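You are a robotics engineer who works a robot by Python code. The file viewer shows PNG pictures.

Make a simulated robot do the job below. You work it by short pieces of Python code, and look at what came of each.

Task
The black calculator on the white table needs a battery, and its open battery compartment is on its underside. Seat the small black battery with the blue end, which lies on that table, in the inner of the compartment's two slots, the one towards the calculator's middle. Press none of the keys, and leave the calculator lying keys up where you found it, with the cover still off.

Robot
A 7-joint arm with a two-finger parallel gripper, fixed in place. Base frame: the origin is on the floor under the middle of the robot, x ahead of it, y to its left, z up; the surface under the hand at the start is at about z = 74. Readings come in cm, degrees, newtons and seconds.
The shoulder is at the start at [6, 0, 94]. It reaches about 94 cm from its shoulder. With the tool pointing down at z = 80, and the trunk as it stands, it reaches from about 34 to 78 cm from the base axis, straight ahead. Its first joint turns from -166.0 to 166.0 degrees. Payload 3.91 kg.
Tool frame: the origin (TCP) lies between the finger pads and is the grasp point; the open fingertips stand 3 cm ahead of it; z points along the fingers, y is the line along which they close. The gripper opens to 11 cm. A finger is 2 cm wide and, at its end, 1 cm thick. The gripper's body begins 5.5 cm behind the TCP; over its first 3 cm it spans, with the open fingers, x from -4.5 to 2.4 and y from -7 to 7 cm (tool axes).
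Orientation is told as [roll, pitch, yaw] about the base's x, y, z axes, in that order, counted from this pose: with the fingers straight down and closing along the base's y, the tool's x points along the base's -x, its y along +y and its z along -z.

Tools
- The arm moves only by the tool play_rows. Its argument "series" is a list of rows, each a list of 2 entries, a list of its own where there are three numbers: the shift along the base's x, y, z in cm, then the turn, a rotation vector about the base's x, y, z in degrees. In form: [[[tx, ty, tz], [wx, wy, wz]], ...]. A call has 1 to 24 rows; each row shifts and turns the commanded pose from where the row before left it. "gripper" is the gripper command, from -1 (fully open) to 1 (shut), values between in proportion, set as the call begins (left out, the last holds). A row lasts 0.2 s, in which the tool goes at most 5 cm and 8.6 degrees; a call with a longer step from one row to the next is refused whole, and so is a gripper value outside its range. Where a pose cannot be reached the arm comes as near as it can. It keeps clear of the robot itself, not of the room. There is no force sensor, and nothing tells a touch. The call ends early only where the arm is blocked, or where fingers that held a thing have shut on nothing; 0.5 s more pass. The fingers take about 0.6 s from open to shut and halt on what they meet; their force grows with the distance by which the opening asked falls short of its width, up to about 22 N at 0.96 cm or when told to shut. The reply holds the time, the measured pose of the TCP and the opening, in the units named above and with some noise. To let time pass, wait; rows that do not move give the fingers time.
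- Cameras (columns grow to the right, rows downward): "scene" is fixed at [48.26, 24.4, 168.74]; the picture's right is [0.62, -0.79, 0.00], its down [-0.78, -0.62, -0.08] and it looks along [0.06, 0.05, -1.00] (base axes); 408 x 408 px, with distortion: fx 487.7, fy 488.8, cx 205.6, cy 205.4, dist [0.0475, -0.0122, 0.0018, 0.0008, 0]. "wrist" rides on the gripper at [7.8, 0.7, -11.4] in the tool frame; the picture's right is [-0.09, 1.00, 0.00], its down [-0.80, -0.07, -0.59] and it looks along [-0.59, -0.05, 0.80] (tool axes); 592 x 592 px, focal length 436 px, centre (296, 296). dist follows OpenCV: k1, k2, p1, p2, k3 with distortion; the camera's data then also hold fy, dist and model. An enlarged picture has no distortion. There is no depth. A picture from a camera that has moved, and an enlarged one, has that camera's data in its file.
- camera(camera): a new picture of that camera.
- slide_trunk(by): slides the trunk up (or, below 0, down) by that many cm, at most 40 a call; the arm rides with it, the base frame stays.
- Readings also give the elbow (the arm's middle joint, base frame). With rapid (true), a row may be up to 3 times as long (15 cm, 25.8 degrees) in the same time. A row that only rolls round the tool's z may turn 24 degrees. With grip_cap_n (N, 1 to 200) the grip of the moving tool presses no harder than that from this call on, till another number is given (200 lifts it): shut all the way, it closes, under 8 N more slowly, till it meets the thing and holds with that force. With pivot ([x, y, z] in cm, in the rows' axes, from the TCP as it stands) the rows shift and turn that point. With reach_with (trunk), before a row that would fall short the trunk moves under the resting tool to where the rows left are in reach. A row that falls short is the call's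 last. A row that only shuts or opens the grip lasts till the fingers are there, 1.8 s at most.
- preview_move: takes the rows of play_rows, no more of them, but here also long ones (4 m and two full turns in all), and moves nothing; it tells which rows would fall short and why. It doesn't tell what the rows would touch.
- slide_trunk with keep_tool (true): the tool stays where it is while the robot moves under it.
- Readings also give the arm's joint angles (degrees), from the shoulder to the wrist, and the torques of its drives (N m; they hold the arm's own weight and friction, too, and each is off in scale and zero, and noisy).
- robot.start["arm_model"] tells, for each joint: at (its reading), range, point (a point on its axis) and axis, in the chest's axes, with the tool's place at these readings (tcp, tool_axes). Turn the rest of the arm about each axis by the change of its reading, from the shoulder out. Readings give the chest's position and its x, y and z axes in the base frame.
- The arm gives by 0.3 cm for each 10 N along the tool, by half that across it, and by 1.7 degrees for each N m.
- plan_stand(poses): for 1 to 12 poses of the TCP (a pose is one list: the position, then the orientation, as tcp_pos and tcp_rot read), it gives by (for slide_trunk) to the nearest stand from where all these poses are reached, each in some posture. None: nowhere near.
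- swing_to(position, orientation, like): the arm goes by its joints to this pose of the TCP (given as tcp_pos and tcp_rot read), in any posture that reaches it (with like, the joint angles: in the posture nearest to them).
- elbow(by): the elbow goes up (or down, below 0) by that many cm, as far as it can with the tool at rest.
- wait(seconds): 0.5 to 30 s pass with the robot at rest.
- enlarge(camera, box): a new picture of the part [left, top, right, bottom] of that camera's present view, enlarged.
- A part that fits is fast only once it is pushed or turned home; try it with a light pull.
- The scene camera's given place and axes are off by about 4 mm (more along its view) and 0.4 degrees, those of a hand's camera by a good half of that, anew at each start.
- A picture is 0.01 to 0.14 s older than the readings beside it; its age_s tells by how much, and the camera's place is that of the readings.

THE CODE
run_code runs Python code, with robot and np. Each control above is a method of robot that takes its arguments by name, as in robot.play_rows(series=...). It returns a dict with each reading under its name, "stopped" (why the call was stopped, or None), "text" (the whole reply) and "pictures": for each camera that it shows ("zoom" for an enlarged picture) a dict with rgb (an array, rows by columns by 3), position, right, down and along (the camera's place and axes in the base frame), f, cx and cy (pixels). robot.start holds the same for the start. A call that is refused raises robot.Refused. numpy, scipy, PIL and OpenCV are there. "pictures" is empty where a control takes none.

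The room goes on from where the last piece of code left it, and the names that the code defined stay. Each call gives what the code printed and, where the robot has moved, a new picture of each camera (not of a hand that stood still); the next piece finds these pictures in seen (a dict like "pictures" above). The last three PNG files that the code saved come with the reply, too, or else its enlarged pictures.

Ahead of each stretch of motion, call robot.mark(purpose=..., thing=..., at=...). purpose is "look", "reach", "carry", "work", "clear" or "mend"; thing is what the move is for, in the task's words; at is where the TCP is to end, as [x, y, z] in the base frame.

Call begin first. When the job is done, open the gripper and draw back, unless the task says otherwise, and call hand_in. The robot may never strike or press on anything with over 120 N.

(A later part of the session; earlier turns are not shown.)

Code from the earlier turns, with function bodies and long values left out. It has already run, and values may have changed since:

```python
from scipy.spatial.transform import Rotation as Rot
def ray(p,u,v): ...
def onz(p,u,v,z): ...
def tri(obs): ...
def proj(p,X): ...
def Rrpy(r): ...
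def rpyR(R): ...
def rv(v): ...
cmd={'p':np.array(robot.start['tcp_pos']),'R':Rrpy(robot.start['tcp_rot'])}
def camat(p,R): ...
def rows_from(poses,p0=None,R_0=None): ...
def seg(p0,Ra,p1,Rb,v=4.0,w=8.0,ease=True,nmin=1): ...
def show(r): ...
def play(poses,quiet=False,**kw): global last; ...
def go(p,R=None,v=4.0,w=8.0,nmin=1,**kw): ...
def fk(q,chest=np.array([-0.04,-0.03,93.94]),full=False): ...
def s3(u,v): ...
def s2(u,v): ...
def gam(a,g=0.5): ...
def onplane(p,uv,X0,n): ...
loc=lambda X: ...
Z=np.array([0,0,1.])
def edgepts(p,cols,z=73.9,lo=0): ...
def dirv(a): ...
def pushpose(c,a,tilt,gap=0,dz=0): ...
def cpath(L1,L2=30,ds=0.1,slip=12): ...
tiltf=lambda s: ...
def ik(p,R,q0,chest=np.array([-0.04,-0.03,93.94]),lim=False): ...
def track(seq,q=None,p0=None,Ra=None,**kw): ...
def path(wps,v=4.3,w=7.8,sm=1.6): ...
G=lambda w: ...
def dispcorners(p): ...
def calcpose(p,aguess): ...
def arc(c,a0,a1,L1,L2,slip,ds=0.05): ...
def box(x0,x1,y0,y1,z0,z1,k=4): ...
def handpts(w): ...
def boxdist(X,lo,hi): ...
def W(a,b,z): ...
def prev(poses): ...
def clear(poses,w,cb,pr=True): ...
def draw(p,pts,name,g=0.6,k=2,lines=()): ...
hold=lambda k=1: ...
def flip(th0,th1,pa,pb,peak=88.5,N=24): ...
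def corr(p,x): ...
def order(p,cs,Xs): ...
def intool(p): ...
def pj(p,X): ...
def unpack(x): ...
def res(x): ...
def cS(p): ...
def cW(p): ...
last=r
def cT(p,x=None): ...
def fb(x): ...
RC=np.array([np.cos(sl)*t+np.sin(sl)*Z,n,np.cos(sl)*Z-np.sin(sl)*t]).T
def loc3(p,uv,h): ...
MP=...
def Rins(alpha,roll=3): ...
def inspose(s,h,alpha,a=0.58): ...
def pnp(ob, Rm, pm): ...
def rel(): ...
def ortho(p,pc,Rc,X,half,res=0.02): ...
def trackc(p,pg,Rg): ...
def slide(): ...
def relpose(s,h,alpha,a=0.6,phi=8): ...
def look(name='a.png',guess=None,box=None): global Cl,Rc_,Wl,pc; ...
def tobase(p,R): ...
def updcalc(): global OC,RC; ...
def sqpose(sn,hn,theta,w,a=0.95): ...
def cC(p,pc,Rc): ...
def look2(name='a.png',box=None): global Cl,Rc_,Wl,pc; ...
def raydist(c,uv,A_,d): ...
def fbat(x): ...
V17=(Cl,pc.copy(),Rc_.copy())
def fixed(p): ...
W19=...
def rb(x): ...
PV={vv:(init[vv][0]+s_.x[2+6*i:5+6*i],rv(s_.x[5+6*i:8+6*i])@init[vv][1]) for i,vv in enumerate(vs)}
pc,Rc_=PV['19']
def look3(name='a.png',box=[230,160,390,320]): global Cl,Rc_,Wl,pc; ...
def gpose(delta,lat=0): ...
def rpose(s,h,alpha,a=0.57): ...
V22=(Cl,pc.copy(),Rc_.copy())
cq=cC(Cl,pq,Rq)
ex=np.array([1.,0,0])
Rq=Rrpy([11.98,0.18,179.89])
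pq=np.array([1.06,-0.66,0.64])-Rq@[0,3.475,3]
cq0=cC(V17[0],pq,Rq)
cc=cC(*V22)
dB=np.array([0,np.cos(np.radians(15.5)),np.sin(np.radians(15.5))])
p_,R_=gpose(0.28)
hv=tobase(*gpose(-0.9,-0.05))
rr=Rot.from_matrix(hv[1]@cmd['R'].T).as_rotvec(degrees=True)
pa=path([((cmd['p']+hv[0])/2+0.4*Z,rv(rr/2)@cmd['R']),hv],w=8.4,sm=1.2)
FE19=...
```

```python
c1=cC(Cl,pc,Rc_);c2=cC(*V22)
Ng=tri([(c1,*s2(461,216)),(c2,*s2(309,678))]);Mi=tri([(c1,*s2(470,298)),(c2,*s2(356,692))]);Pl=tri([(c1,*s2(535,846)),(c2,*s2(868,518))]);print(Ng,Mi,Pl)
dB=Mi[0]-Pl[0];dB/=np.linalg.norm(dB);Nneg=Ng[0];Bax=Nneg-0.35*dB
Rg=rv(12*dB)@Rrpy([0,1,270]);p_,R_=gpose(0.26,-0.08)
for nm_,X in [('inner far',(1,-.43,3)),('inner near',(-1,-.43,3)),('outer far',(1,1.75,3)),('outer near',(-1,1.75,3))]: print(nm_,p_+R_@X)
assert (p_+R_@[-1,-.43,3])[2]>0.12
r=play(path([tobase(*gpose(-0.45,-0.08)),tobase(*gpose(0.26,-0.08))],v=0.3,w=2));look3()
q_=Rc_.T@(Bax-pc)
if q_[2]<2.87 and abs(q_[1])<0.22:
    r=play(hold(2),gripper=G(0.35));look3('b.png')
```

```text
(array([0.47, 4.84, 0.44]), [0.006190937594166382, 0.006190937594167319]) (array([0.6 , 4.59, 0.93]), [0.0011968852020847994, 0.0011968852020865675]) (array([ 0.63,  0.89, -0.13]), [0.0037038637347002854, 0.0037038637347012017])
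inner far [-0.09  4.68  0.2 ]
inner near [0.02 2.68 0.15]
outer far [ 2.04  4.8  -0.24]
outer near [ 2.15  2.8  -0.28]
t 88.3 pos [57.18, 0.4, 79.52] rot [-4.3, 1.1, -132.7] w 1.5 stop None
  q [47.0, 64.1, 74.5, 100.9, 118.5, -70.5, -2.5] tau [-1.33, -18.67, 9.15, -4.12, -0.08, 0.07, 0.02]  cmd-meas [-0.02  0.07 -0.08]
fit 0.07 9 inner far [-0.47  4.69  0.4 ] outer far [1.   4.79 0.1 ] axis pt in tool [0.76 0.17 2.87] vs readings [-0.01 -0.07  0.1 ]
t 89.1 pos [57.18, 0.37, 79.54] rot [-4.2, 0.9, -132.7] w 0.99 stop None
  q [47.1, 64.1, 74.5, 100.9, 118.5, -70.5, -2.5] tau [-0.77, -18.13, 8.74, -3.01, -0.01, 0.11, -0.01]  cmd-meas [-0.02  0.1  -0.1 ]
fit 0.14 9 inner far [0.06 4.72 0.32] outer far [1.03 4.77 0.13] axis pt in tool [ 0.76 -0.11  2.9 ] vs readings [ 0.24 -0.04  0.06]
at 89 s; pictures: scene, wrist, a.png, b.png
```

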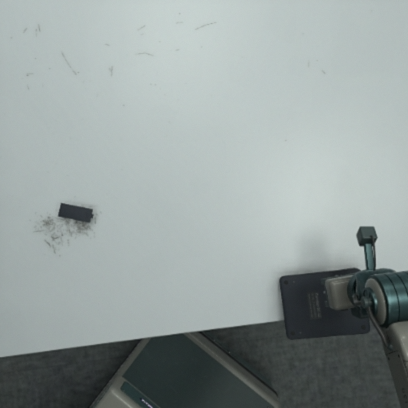

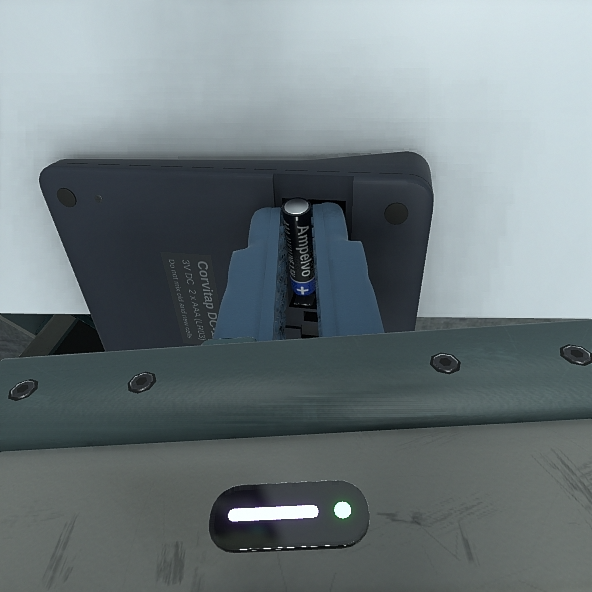

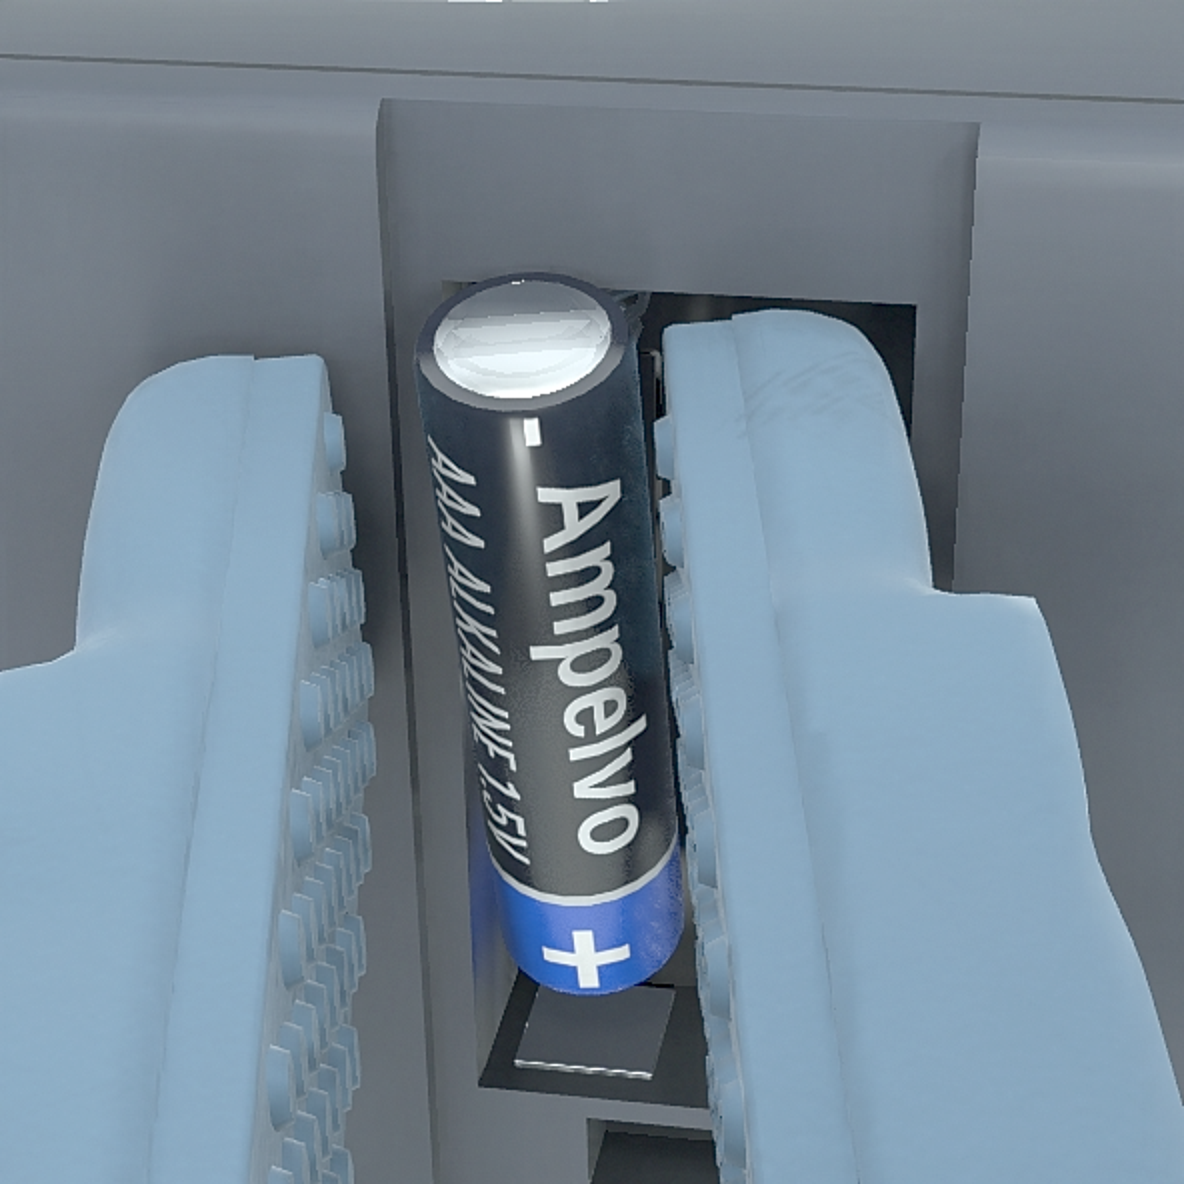

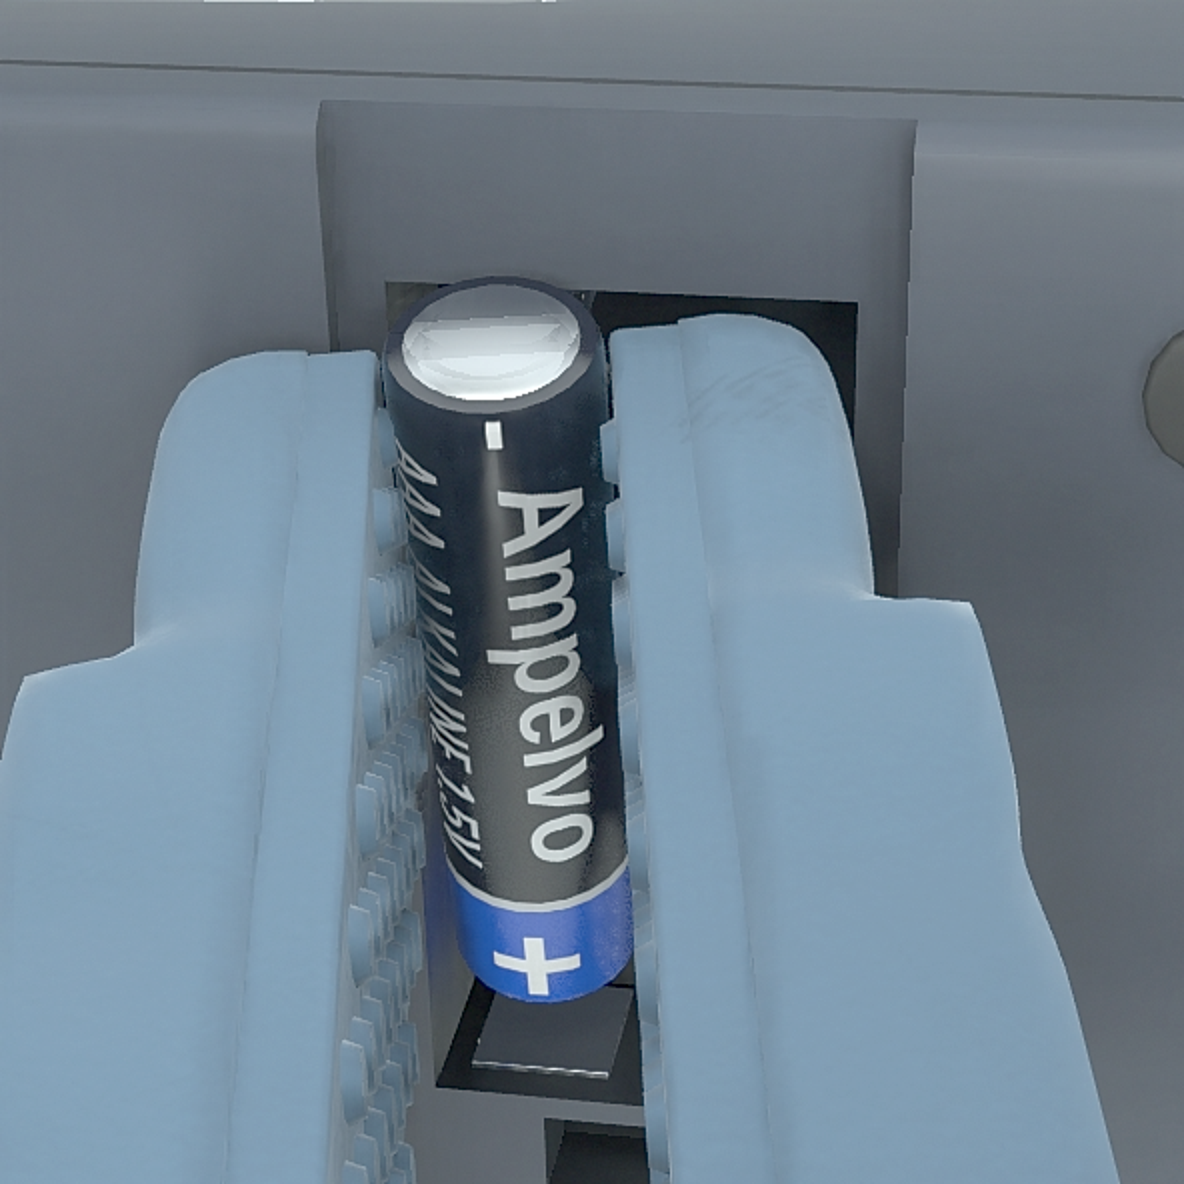

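```python
updcalc()
ct_=cT(Cl);bneg=onplane(ct_,s2(491,343),np.array([0,0,Rc_[:,2]@(Nneg-pc)]),np.array([0,0,1.]));print(bneg);bneg[1]=0
bax=Rc_.T@dB;bax[1]=0;bax/=np.linalg.norm(bax);btip=bneg-4.42*bax;Rg0=Rc_.copy()
wp=[tobase(*rpose(4.8,0.78,-14)),tobase(*rpose(4.65,0.8,2))]
robot.mark(purpose='mend',thing='battery',at=list(wp[-1][0]))
r=play(path(wp,v=0.35,w=5));look3();print(pc+Rc_@bneg,pc+Rc_@btip)
```

```text
calc rot change [-0.55  0.5   0.25]
OC [39.58 36.72 76.28]
[ 1.05 -0.    2.81]
t 91.0 pos [57.65, 1.0, 80.11] rot [-4.7, -17.1, -135.1] w 0.99 stop None
  q [34.5, 63.5, 67.4, 88.7, 123.1, -87.7, -1.3] tau [-0.32, -21.2, 8.67, -4.4, 0.05, -0.48, 0.05]  cmd-meas [-0.01  0.05 -0.09]
fit 0.14 8 inner far [0.13 4.66 0.69] outer far [1.1  4.65 0.49] axis pt in tool [ 0.93 -0.09  3.3 ] vs readings [ 0.1   0.09 -0.04]
[0.64 4.76 0.76] [0.64 0.35 0.92]
at 91 s; pictures: scene, wrist, a.png
```

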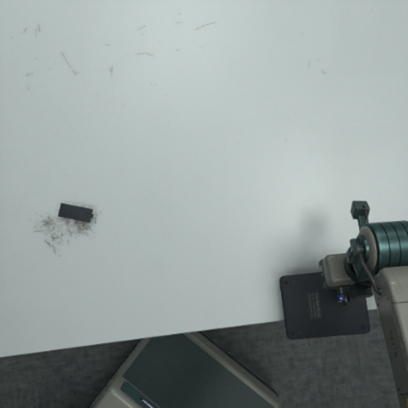

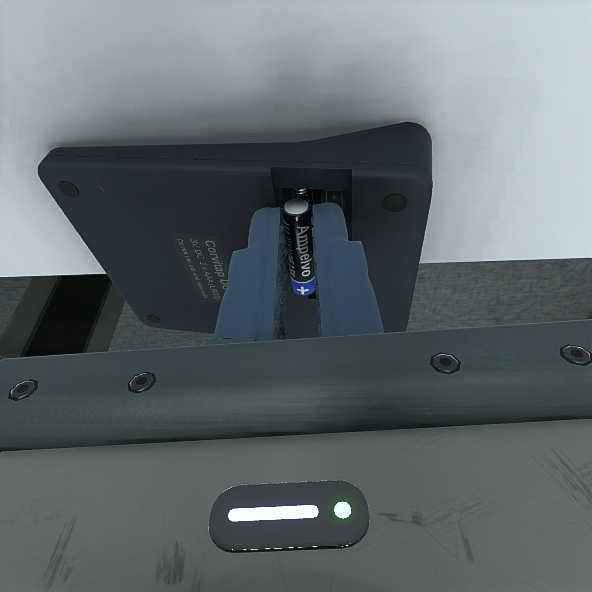

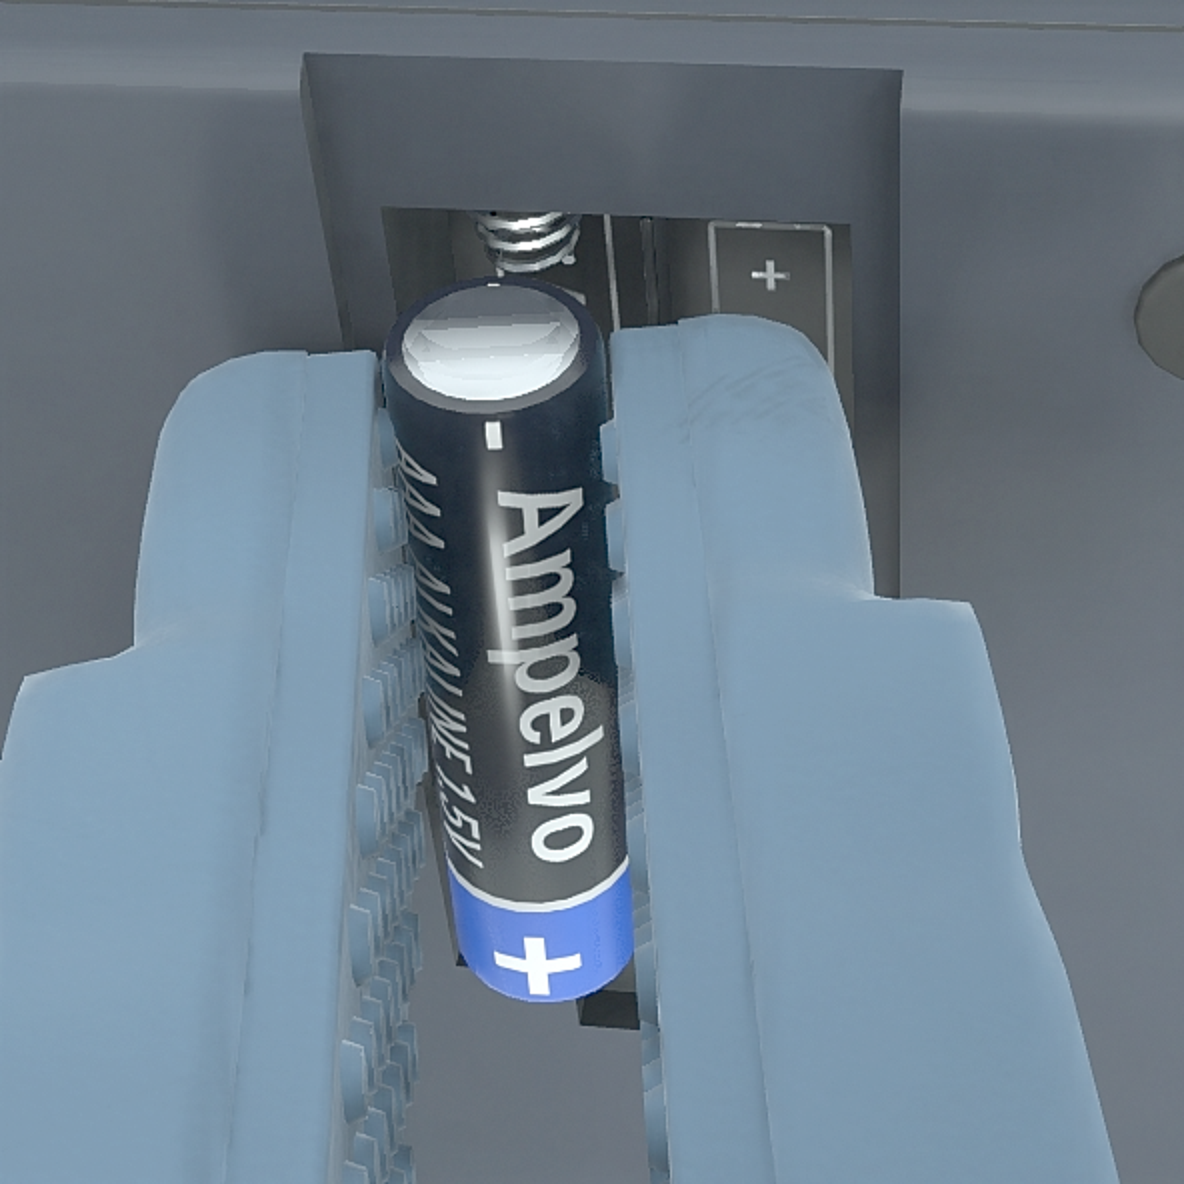

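```python
wp=[tobase(*rpose(3.88,0.65,2.3,0.6)),tobase(*rpose(3.84,0.4,2.3,0.6))]
robot.mark(purpose='mend',thing='battery',at=list(wp[-1][0]))
r=play(path(wp,v=0.3,w=4)+[wp[-1]]);look3();N_=pc+Rc_@bneg;print(N_,pc+Rc_@btip)
if 3.65<N_[1]<3.97 and 0.47<N_[0]<0.7 and N_[2]<0.55:
    r=play(hold(2),gripper=G(1.35));look3('a.png');print(slide().ravel())
```

```text
t 92.4 pos [56.84, 0.21, 79.64] rot [-5.2, -17.1, -134.8] w 0.99 stop None
  q [36.0, 63.5, 67.4, 90.4, 123.1, -86.9, -1.4] tau [-0.91, -20.99, 8.75, -4.41, 0.03, -0.42, -0.05]  cmd-meas [0.15 0.19 0.02]
fit 0.09 8 inner far [-0.01  3.66  0.26] outer far [0.96 3.65 0.05] axis pt in tool [ 1.76 -0.06  2.58] vs readings [ 0.06  0.23 -0.01]
[0.51 3.76 0.32] [ 0.51 -0.66  0.5 ]
t 93.0 pos [56.85, 0.22, 79.64] rot [-5.2, -17.1, -134.8] w 1.4 stop None
  q [36.0, 63.5, 67.4, 90.4, 123.1, -86.9, -1.4] tau [-0.61, -20.97, 9.02, -4.26, 0.01, -0.36, -0.01]  cmd-meas [0.14 0.18 0.02]
fit 0.08 8 inner far [-0.19  3.64  0.26] outer far [ 1.18  3.62 -0.04] axis pt in tool [ 1.77 -0.09  2.53] vs readings [ 0.08  0.19 -0.06]
[-0.22 -0.27 -0.42 -0.27]
at 93 s; pictures: scene, wrist, a.png
```

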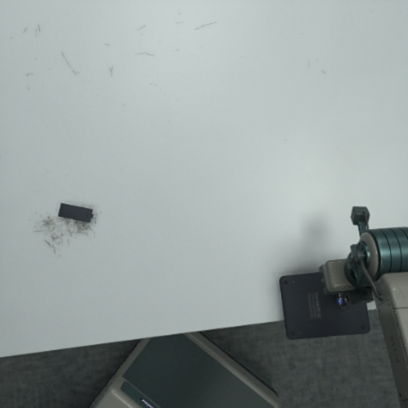

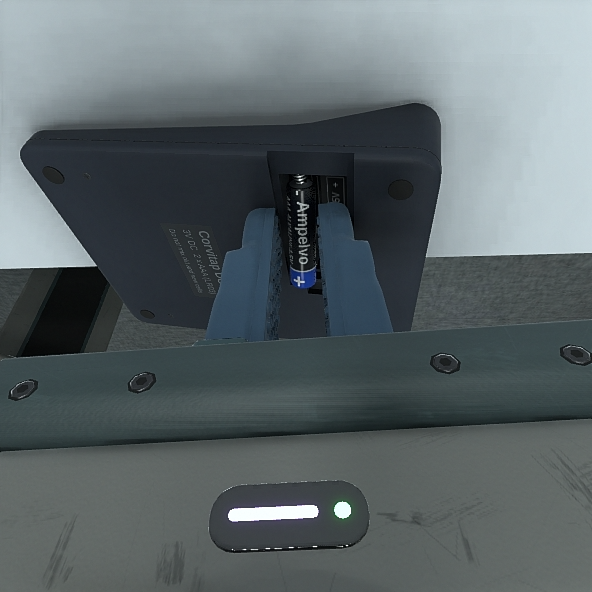

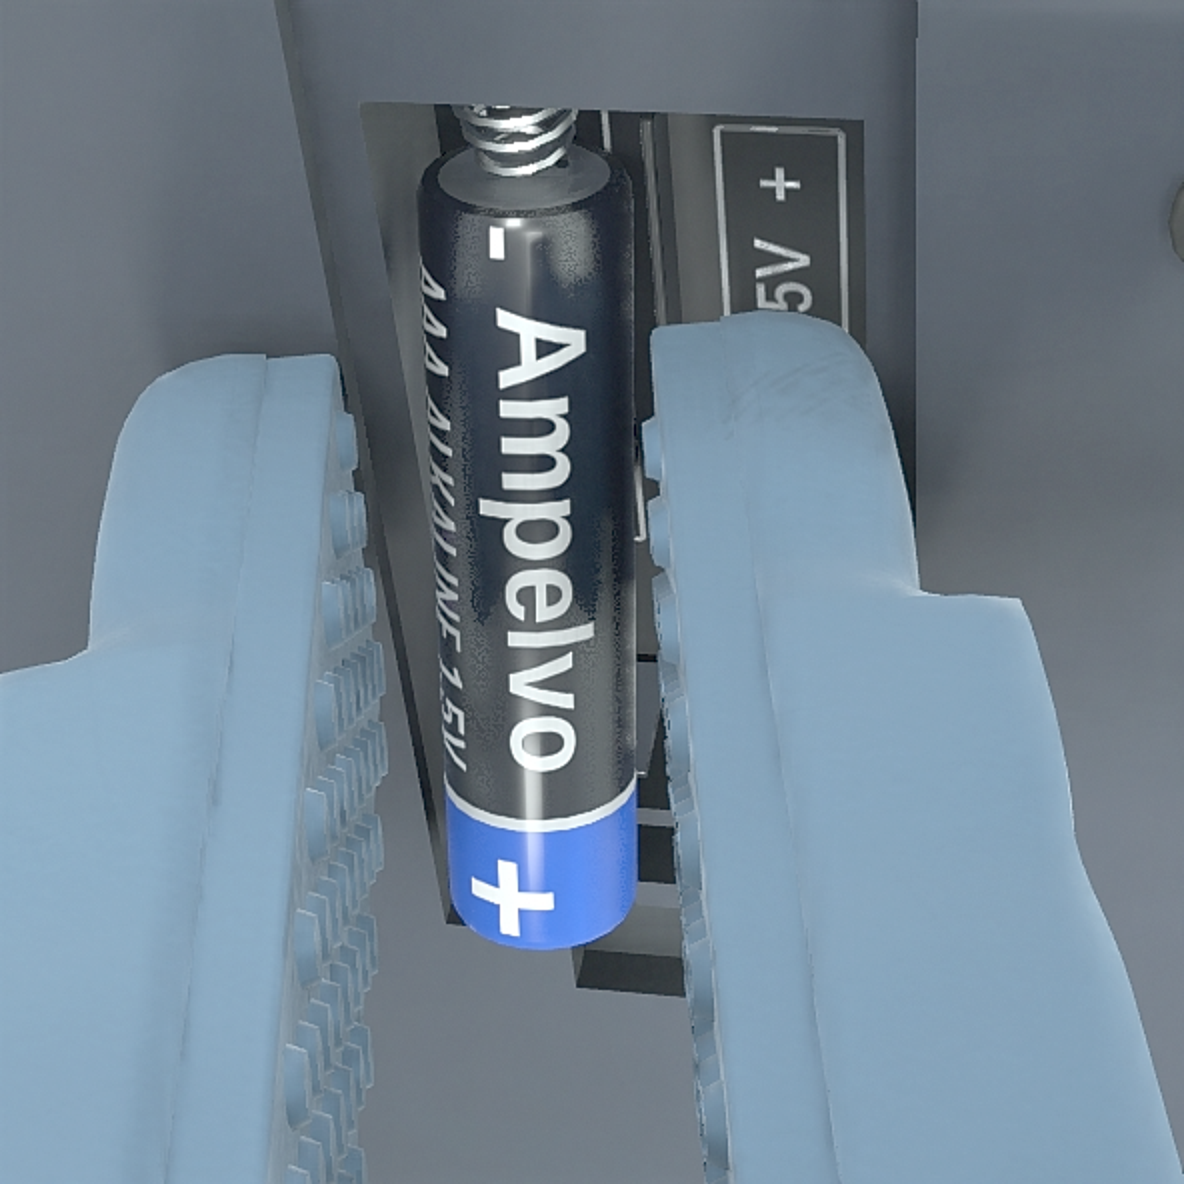

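```python
updcalc()
dS_=np.array([0,np.cos(np.radians(8)),-np.sin(np.radians(8))]);Rt=rv(15*dS_)@Rrpy([0,-20,270])
def tpose(s,h,a=0.86): return np.array([a,s,h])-Rt@[1,0,3],Rt
def edge(): return pc+Rc_@[1,0,3]
print(Rt)
robot.mark(purpose='reach',thing='battery',at=list(tobase(*tpose(1.4,0.8))[0]))
r=go(cmd['p']+RC@np.array([0.1,-0.2,0.55]),quiet=True)
r=play(path([tobase(*tpose(1.5,1.15)),tobase(*tpose(1.38,0.8))+(0.25,)],v=0.6,w=2),gripper=1);look3(box=[215,120,395,300]);print('edge',edge())
Ss=robot.enlarge(camera='scene',box=[310,260,378,328])['pictures']['zoom'];draw(Ss,[],'b.png',k=3)
```

```text
calc rot change [ 0.15 -0.16  0.27]
OC [39.51 36.53 76.32]
[[-0.05  0.97 -0.25]
 [ 0.94 -0.04 -0.34]
 [-0.34 -0.26 -0.91]]
t 95.2 pos [55.56, -1.63, 80.86] rot [-7.9, -19.9, -135.2] w 0.0 stop None
  q [38.1, 62.5, 67.5, 90.4, 126.0, -90.3, -3.1] tau [-0.27, -20.91, 8.62, -4.17, 0.04, -0.39, -0.05]  cmd-meas [0.1  0.1  0.08]
fit 0.06 8 inner far [0.97 1.22 1.34] outer far [0.97 1.22 1.34] axis pt in tool [ 4.45 -0.35  2.92] vs readings [ 0.04 -0.04  0.04]
edge [0.97 1.22 1.34]
at 95 s; pictures: scene, wrist, a.png, b.png
```

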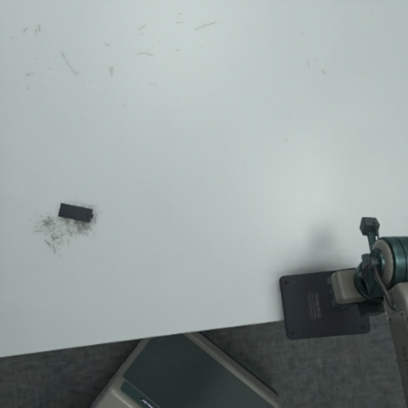

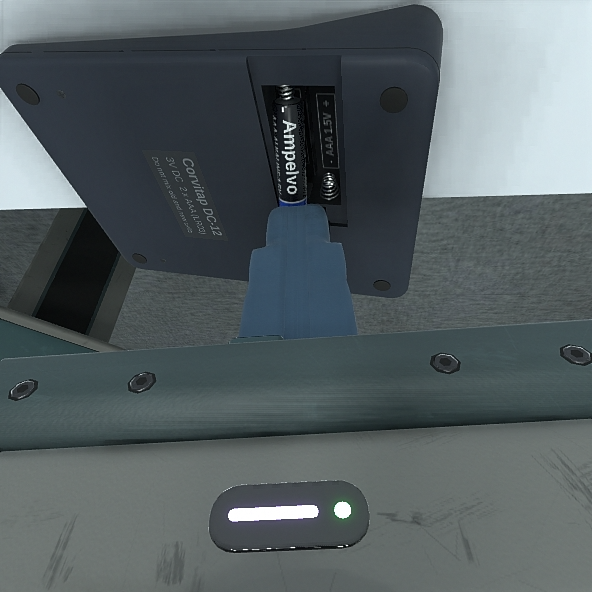

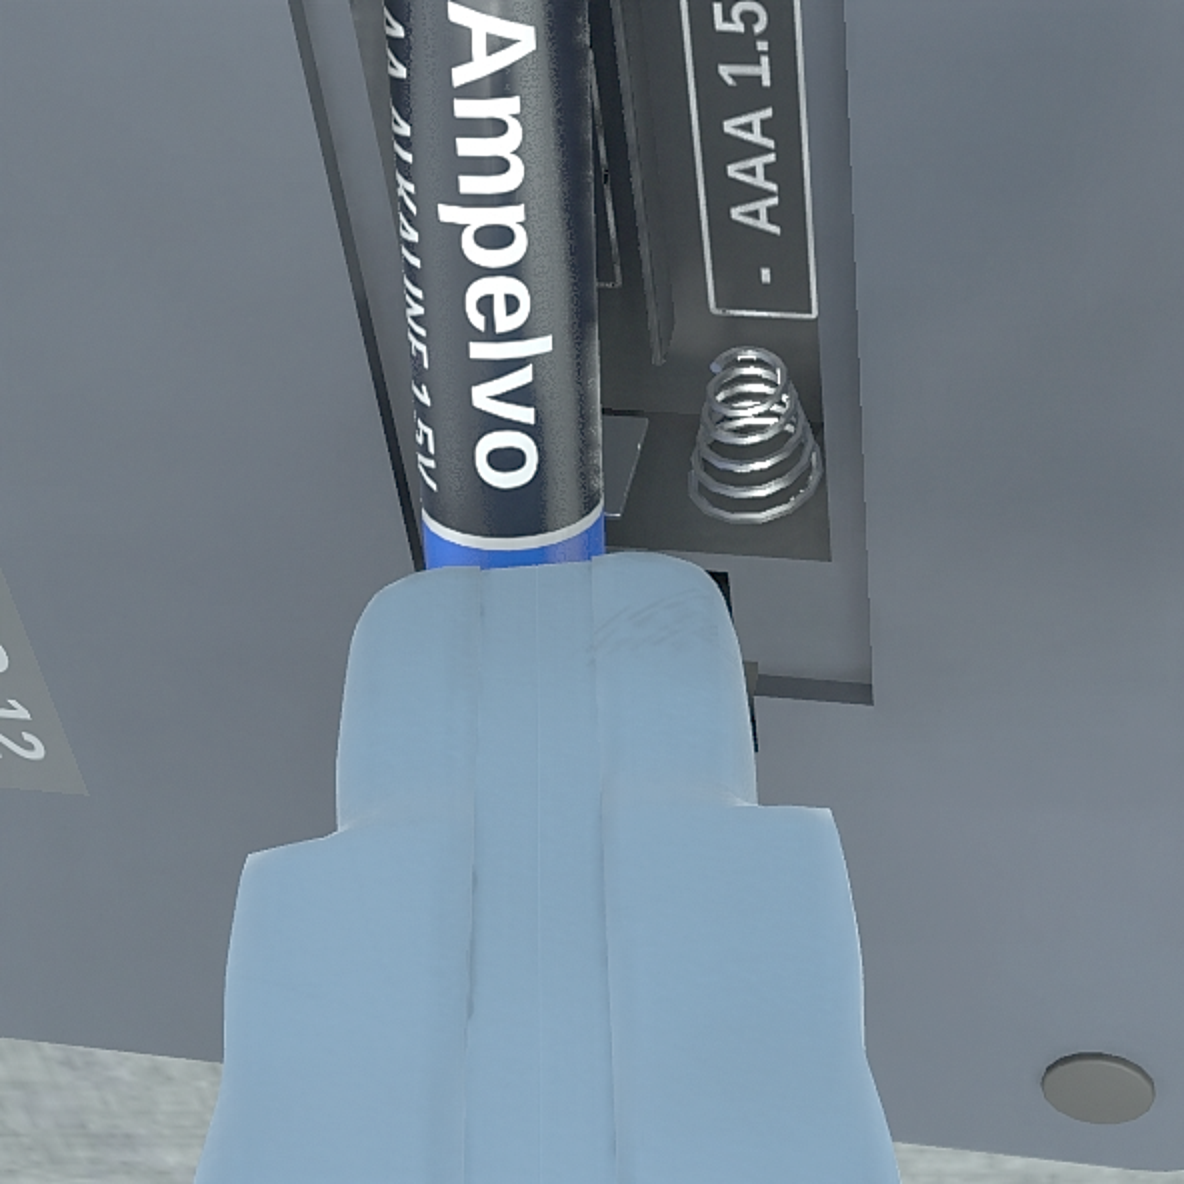

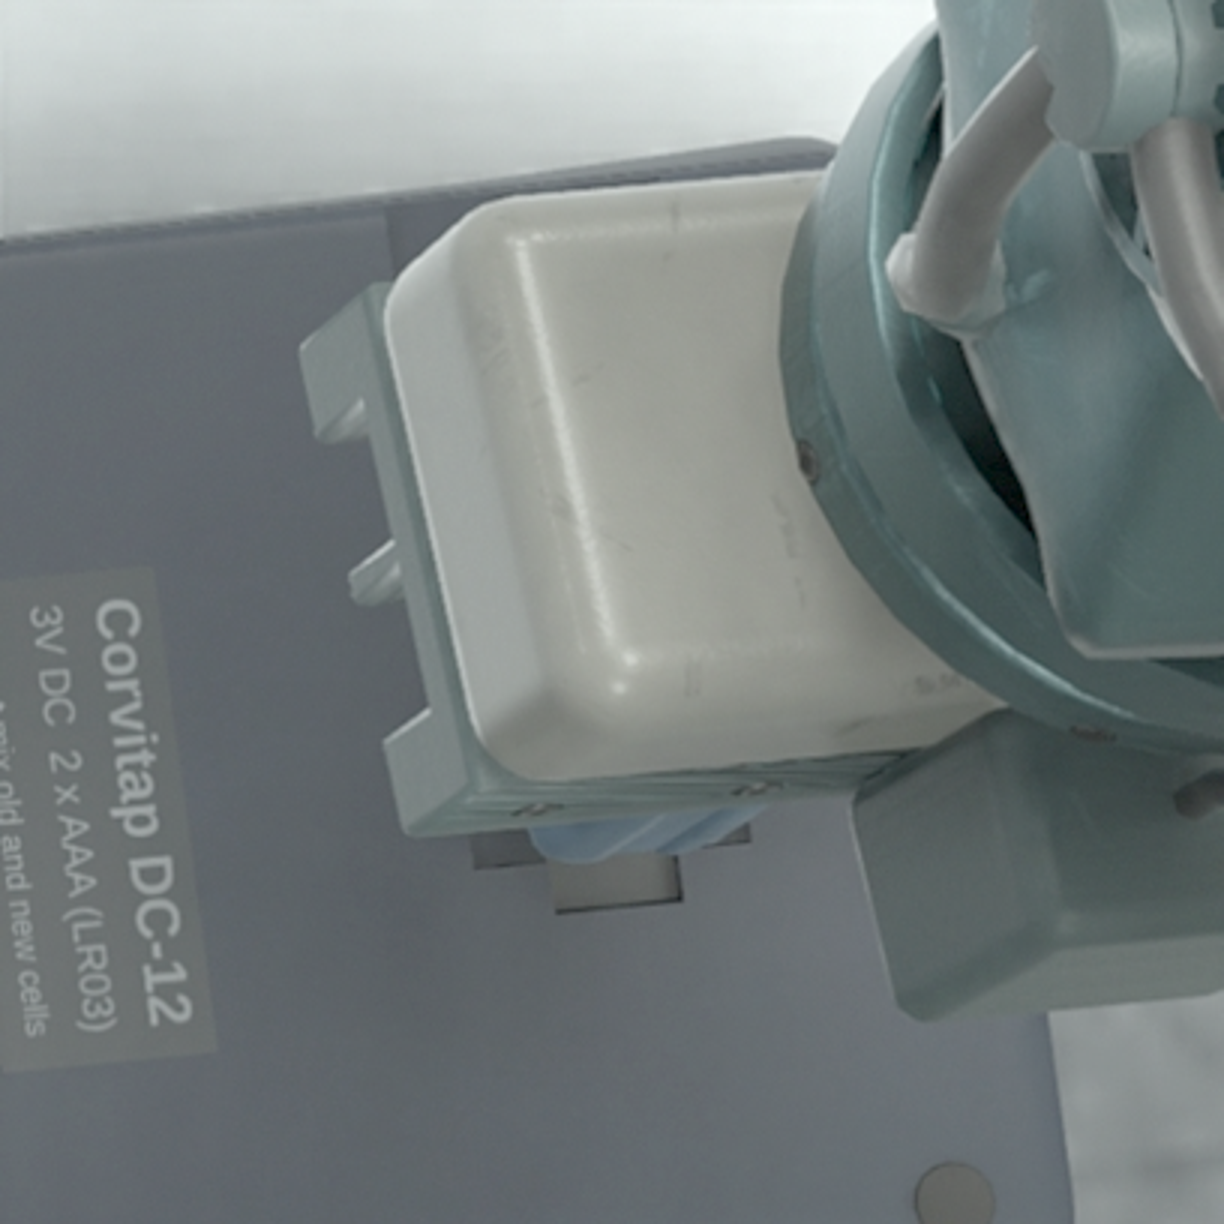

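```python
BT=[215,65,375,225]
wp=[tobase(*tpose(1.38,0.9))+(0.3,),tobase(*tpose(1.40,0.45))+(0.15,)]
r=play(path(wp));look3(box=BT);print('edge',edge(),slide().ravel());e0=np.array([0.86,1.40,0.45]);cmd0=cmd['p'].copy()
```

```text
t 96.8 pos [55.78, -1.35, 80.17] rot [-7.9, -19.9, -135.2] w 0.0 stop None
  q [37.5, 63.1, 66.9, 90.1, 125.7, -89.8, -3.0] tau [-1.44, -17.73, 6.73, -3.22, -0.22, 0.38, 0.02]  cmd-meas [ 0.   -0.07 -0.13]
fit 0.06 7 inner far [0.88 1.44 0.68] outer far [0.88 1.44 0.68] axis pt in tool [ 4.02 -0.42  2.37] vs readings [ 0.08 -0.18  0.06]
edge [0.88 1.44 0.68] [-0.23 -0.27 -0.43 -0.27]
at 97 s; pictures: scene, wrist, a.png
```

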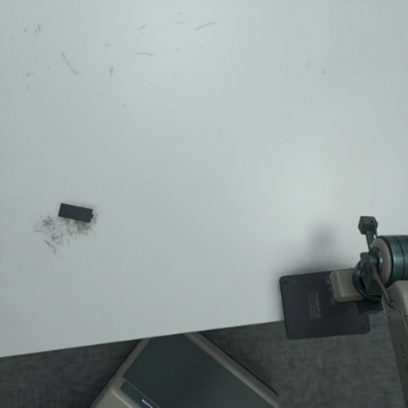

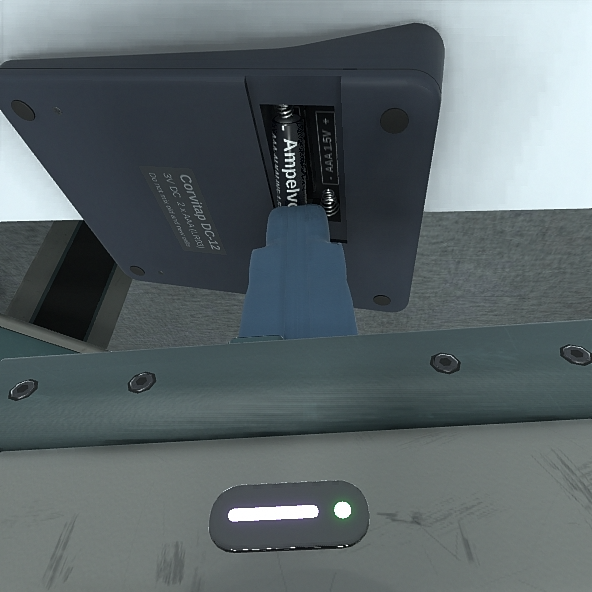

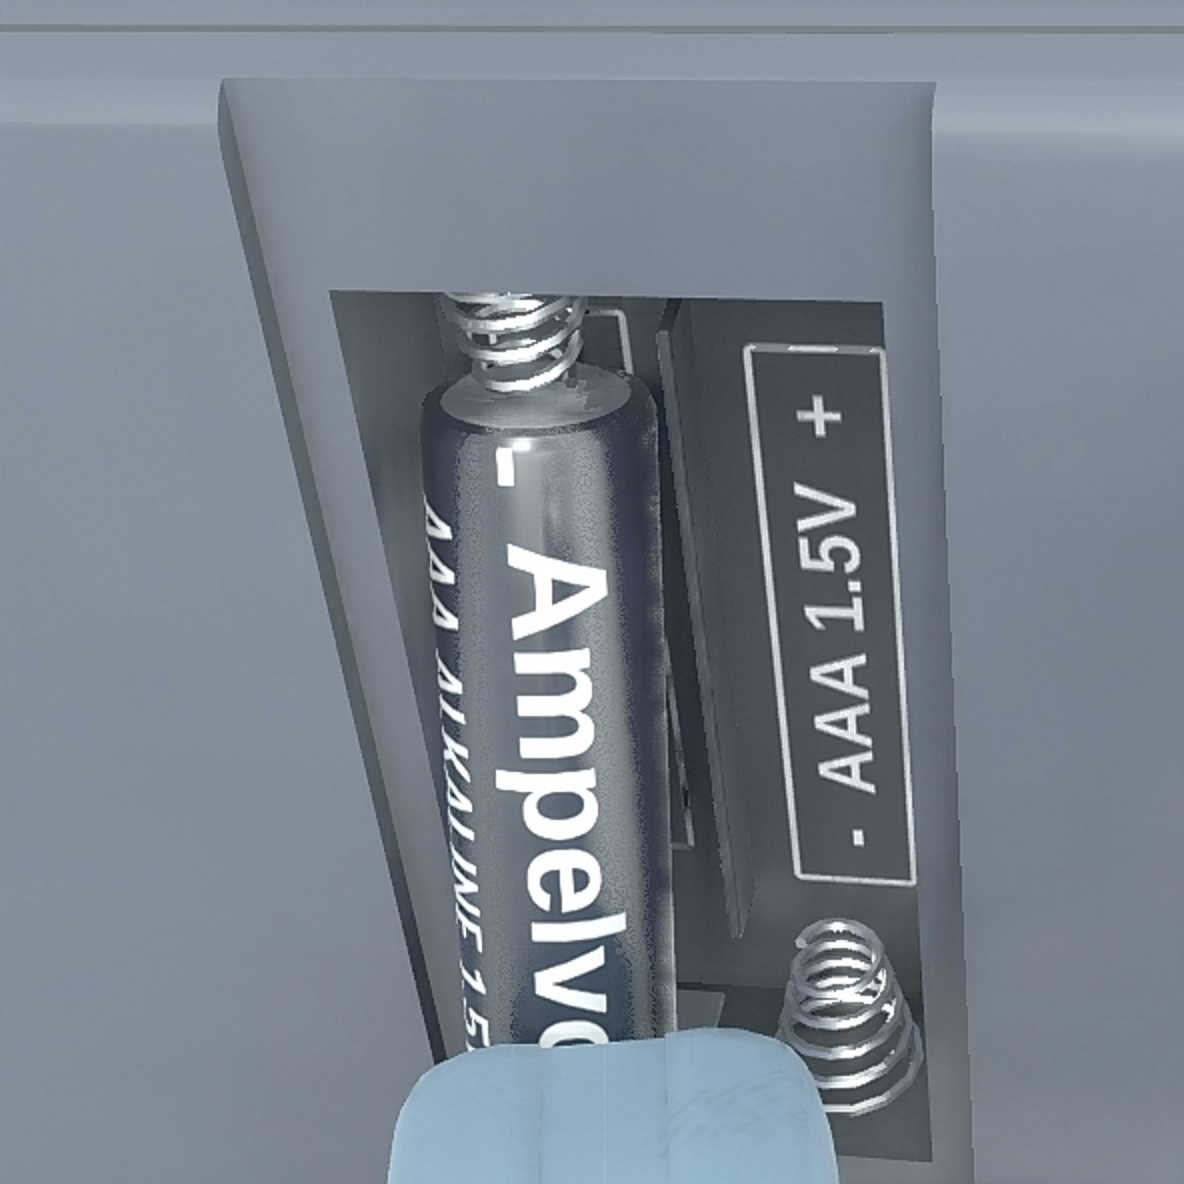

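```python
tgt=cmd['p']+RC@np.array([0,0.40,-0.10])
robot.mark(purpose='work',thing='battery',at=list(tgt))
r=go(tgt,v=0.1);look3(box=BT);print('edge',edge(),'cmd edge',e0+RC.T@(cmd['p']-cmd0),slide().ravel())
```

```text
t 98.2 pos [56.05, -1.09, 80.23] rot [-7.9, -19.9, -135.1] w 0.0 stop None
  q [37.3, 64.1, 67.8, 89.5, 124.8, -90.7, -2.6] tau [-1.64, -18.4, 7.5, -3.73, -0.12, 0.37, 0.03]  cmd-meas [ 0.03 -0.06 -0.29]
fit 0.08 8 inner far [0.87 1.65 0.62] outer far [0.87 1.65 0.62] axis pt in tool [ 3.79 -0.43  2.39] vs readings [ 0.07 -0.34 -0.06]
edge [0.87 1.65 0.62] cmd edge [0.86 1.8  0.35] [-0.25 -0.25 -0.4  -0.24]
at 98 s; pictures: scene, wrist, a.png
```

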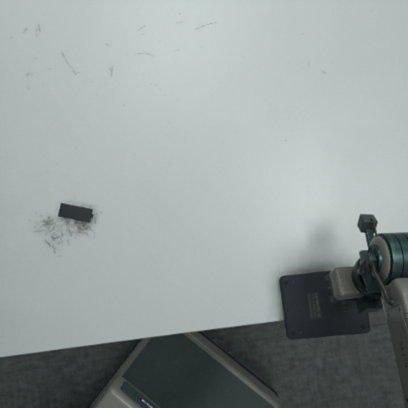

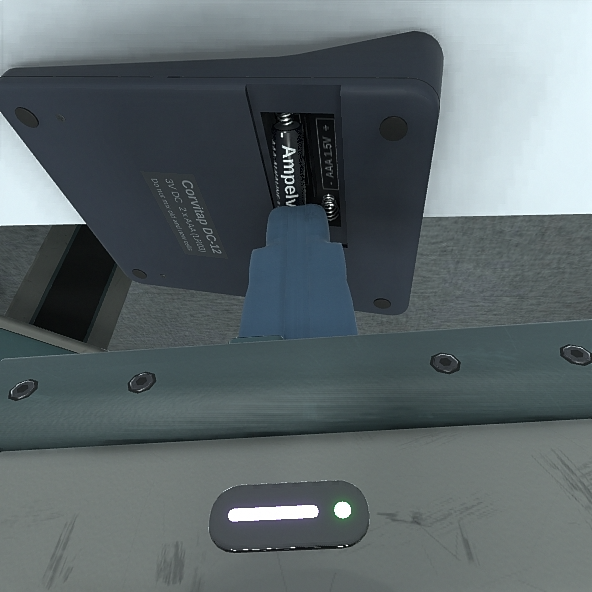

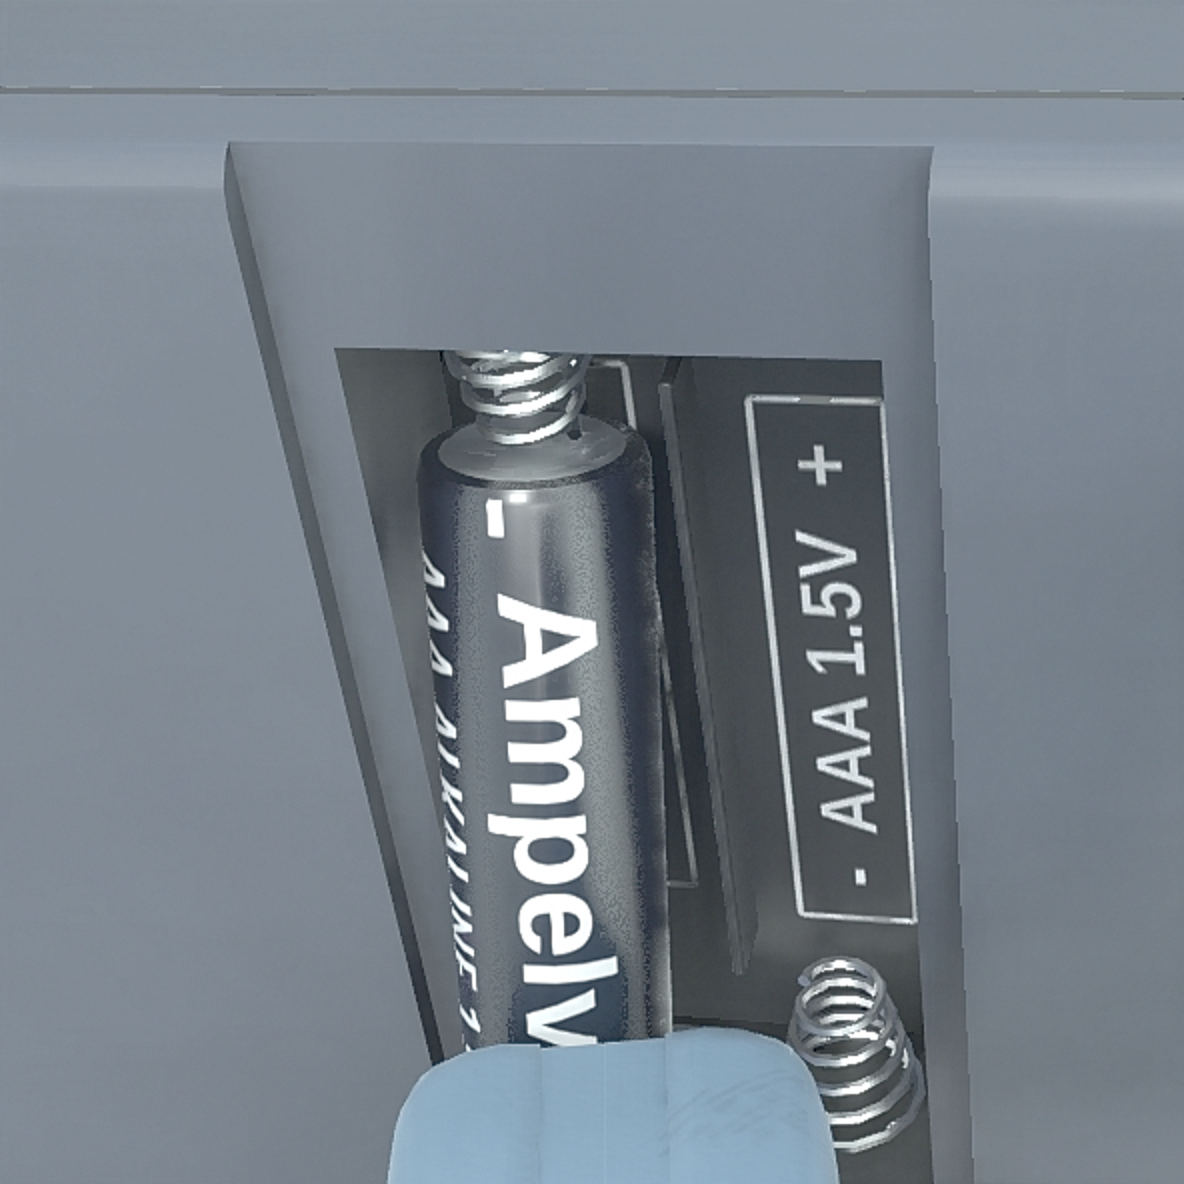

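```python
def force(q,dtau,pt=[1,0,3]):
    p,Q,pts,axs=fk(q,full=True);X=p+Q@pt;J=np.array([np.cross(a,X-c)/100 for a,c in zip(axs,pts)])
    sg=np.array([.35,.4,.3,.3,.07,.07,.04]);A_=J/sg[:,None];F=np.linalg.lstsq(A_,np.array(dtau)/sg,rcond=None)[0]
    return RC.T@F,np.sqrt(np.diag(RC.T@np.linalg.inv(A_.T@A_)@RC))
base=np.array([-0.55,-21.0,8.65,-4.25,0.04,-0.43,-0.04])
print('press',force([37.5,63.1,66.9,90.1,125.7,-89.8,-3.0],np.array([-1.44,-17.73,6.73,-3.22,-0.22,0.38,0.02])-base))
print('slide',force(last['joint angles'],np.array(last['joint torques'])-base-[0,-.15,.15,.05,0,0,0]))
b2=np.array([-0.45,-20.2,7.1,-5.3,-0.21,-0.31,-0.02])
print('first press',force([29.4,53.2,56.1,95.0,122.0,-68.2,92.1],np.array([-0.84,-17.08,5.44,-4.19,-0.1,0.03,0.07])-b2,[0,2.8,3]))
```

```text
press (array([-0.98,  1.01, -8.35]), array([0.3, 0.3, 0.6]))
slide (array([-0.85,  1.59, -6.52]), array([0.3, 0.3, 0.6]))
first press (array([-0.71, -0.19, -6.68]), array([0.26, 0.28, 0.62]))
at 98 s; pictures: none, as the robot has not moved
```

```python
Rt=rv([0,3,0])@Rrpy([0,10,270]);CPt=np.array([-0.5,-0.3,3])
def tpose(s,h,a=0.58): return np.array([a,s,h])-Rt@CPt,Rt
def edge(): return pc+Rc_@CPt
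# take the press deflection out of the command before planning the free move
off=cmd['p']-RC@(np.array([0.86,1.8,0.35])-np.array([0.87,1.65,0.62]))
def tb2(p,R): return off+RC@(p-pc),RC@R@Rc_.T@RC.T@cmd['R']
wp=[(off+RC@np.array([0,0.05,0.5]),cmd['R']),tb2(*tpose(-0.1,1.7)),tb2(*tpose(-0.1,1.38))+(0.3,)]
robot.mark(purpose='mend',thing='battery',at=list(wp[-1][0]))
r=play(path(wp,v=0.7,w=6));FE=FE19+[MP['FI']+[-.35,.5,0]];look3(box=BT);print('contact pt',edge(),slide().ravel());base=np.array(last['joint torques'])
```

```text
t 100.4 pos [54.03, -2.13, 80.75] rot [4.5, 10.3, -134.6] w 0.0 stop None
  q [58.3, 57.6, 77.0, 116.4, 109.5, -56.0, 6.7] tau [-0.52, -16.15, 8.93, -4.2, -0.12, 0.16, -0.06]  cmd-meas [0.08 0.12 0.09]
fit 0.06 7 inner far [0.82 1.21 1.67] outer far [0.82 1.21 1.67] axis pt in tool [ 4.01 -0.28  4.89] vs readings [-0.05 -0.19  0.12]
contact pt [ 0.51 -0.27  1.43] [-0.26 -0.26 -0.39 -0.25]
at 100 s; pictures: scene, wrist, a.png
```

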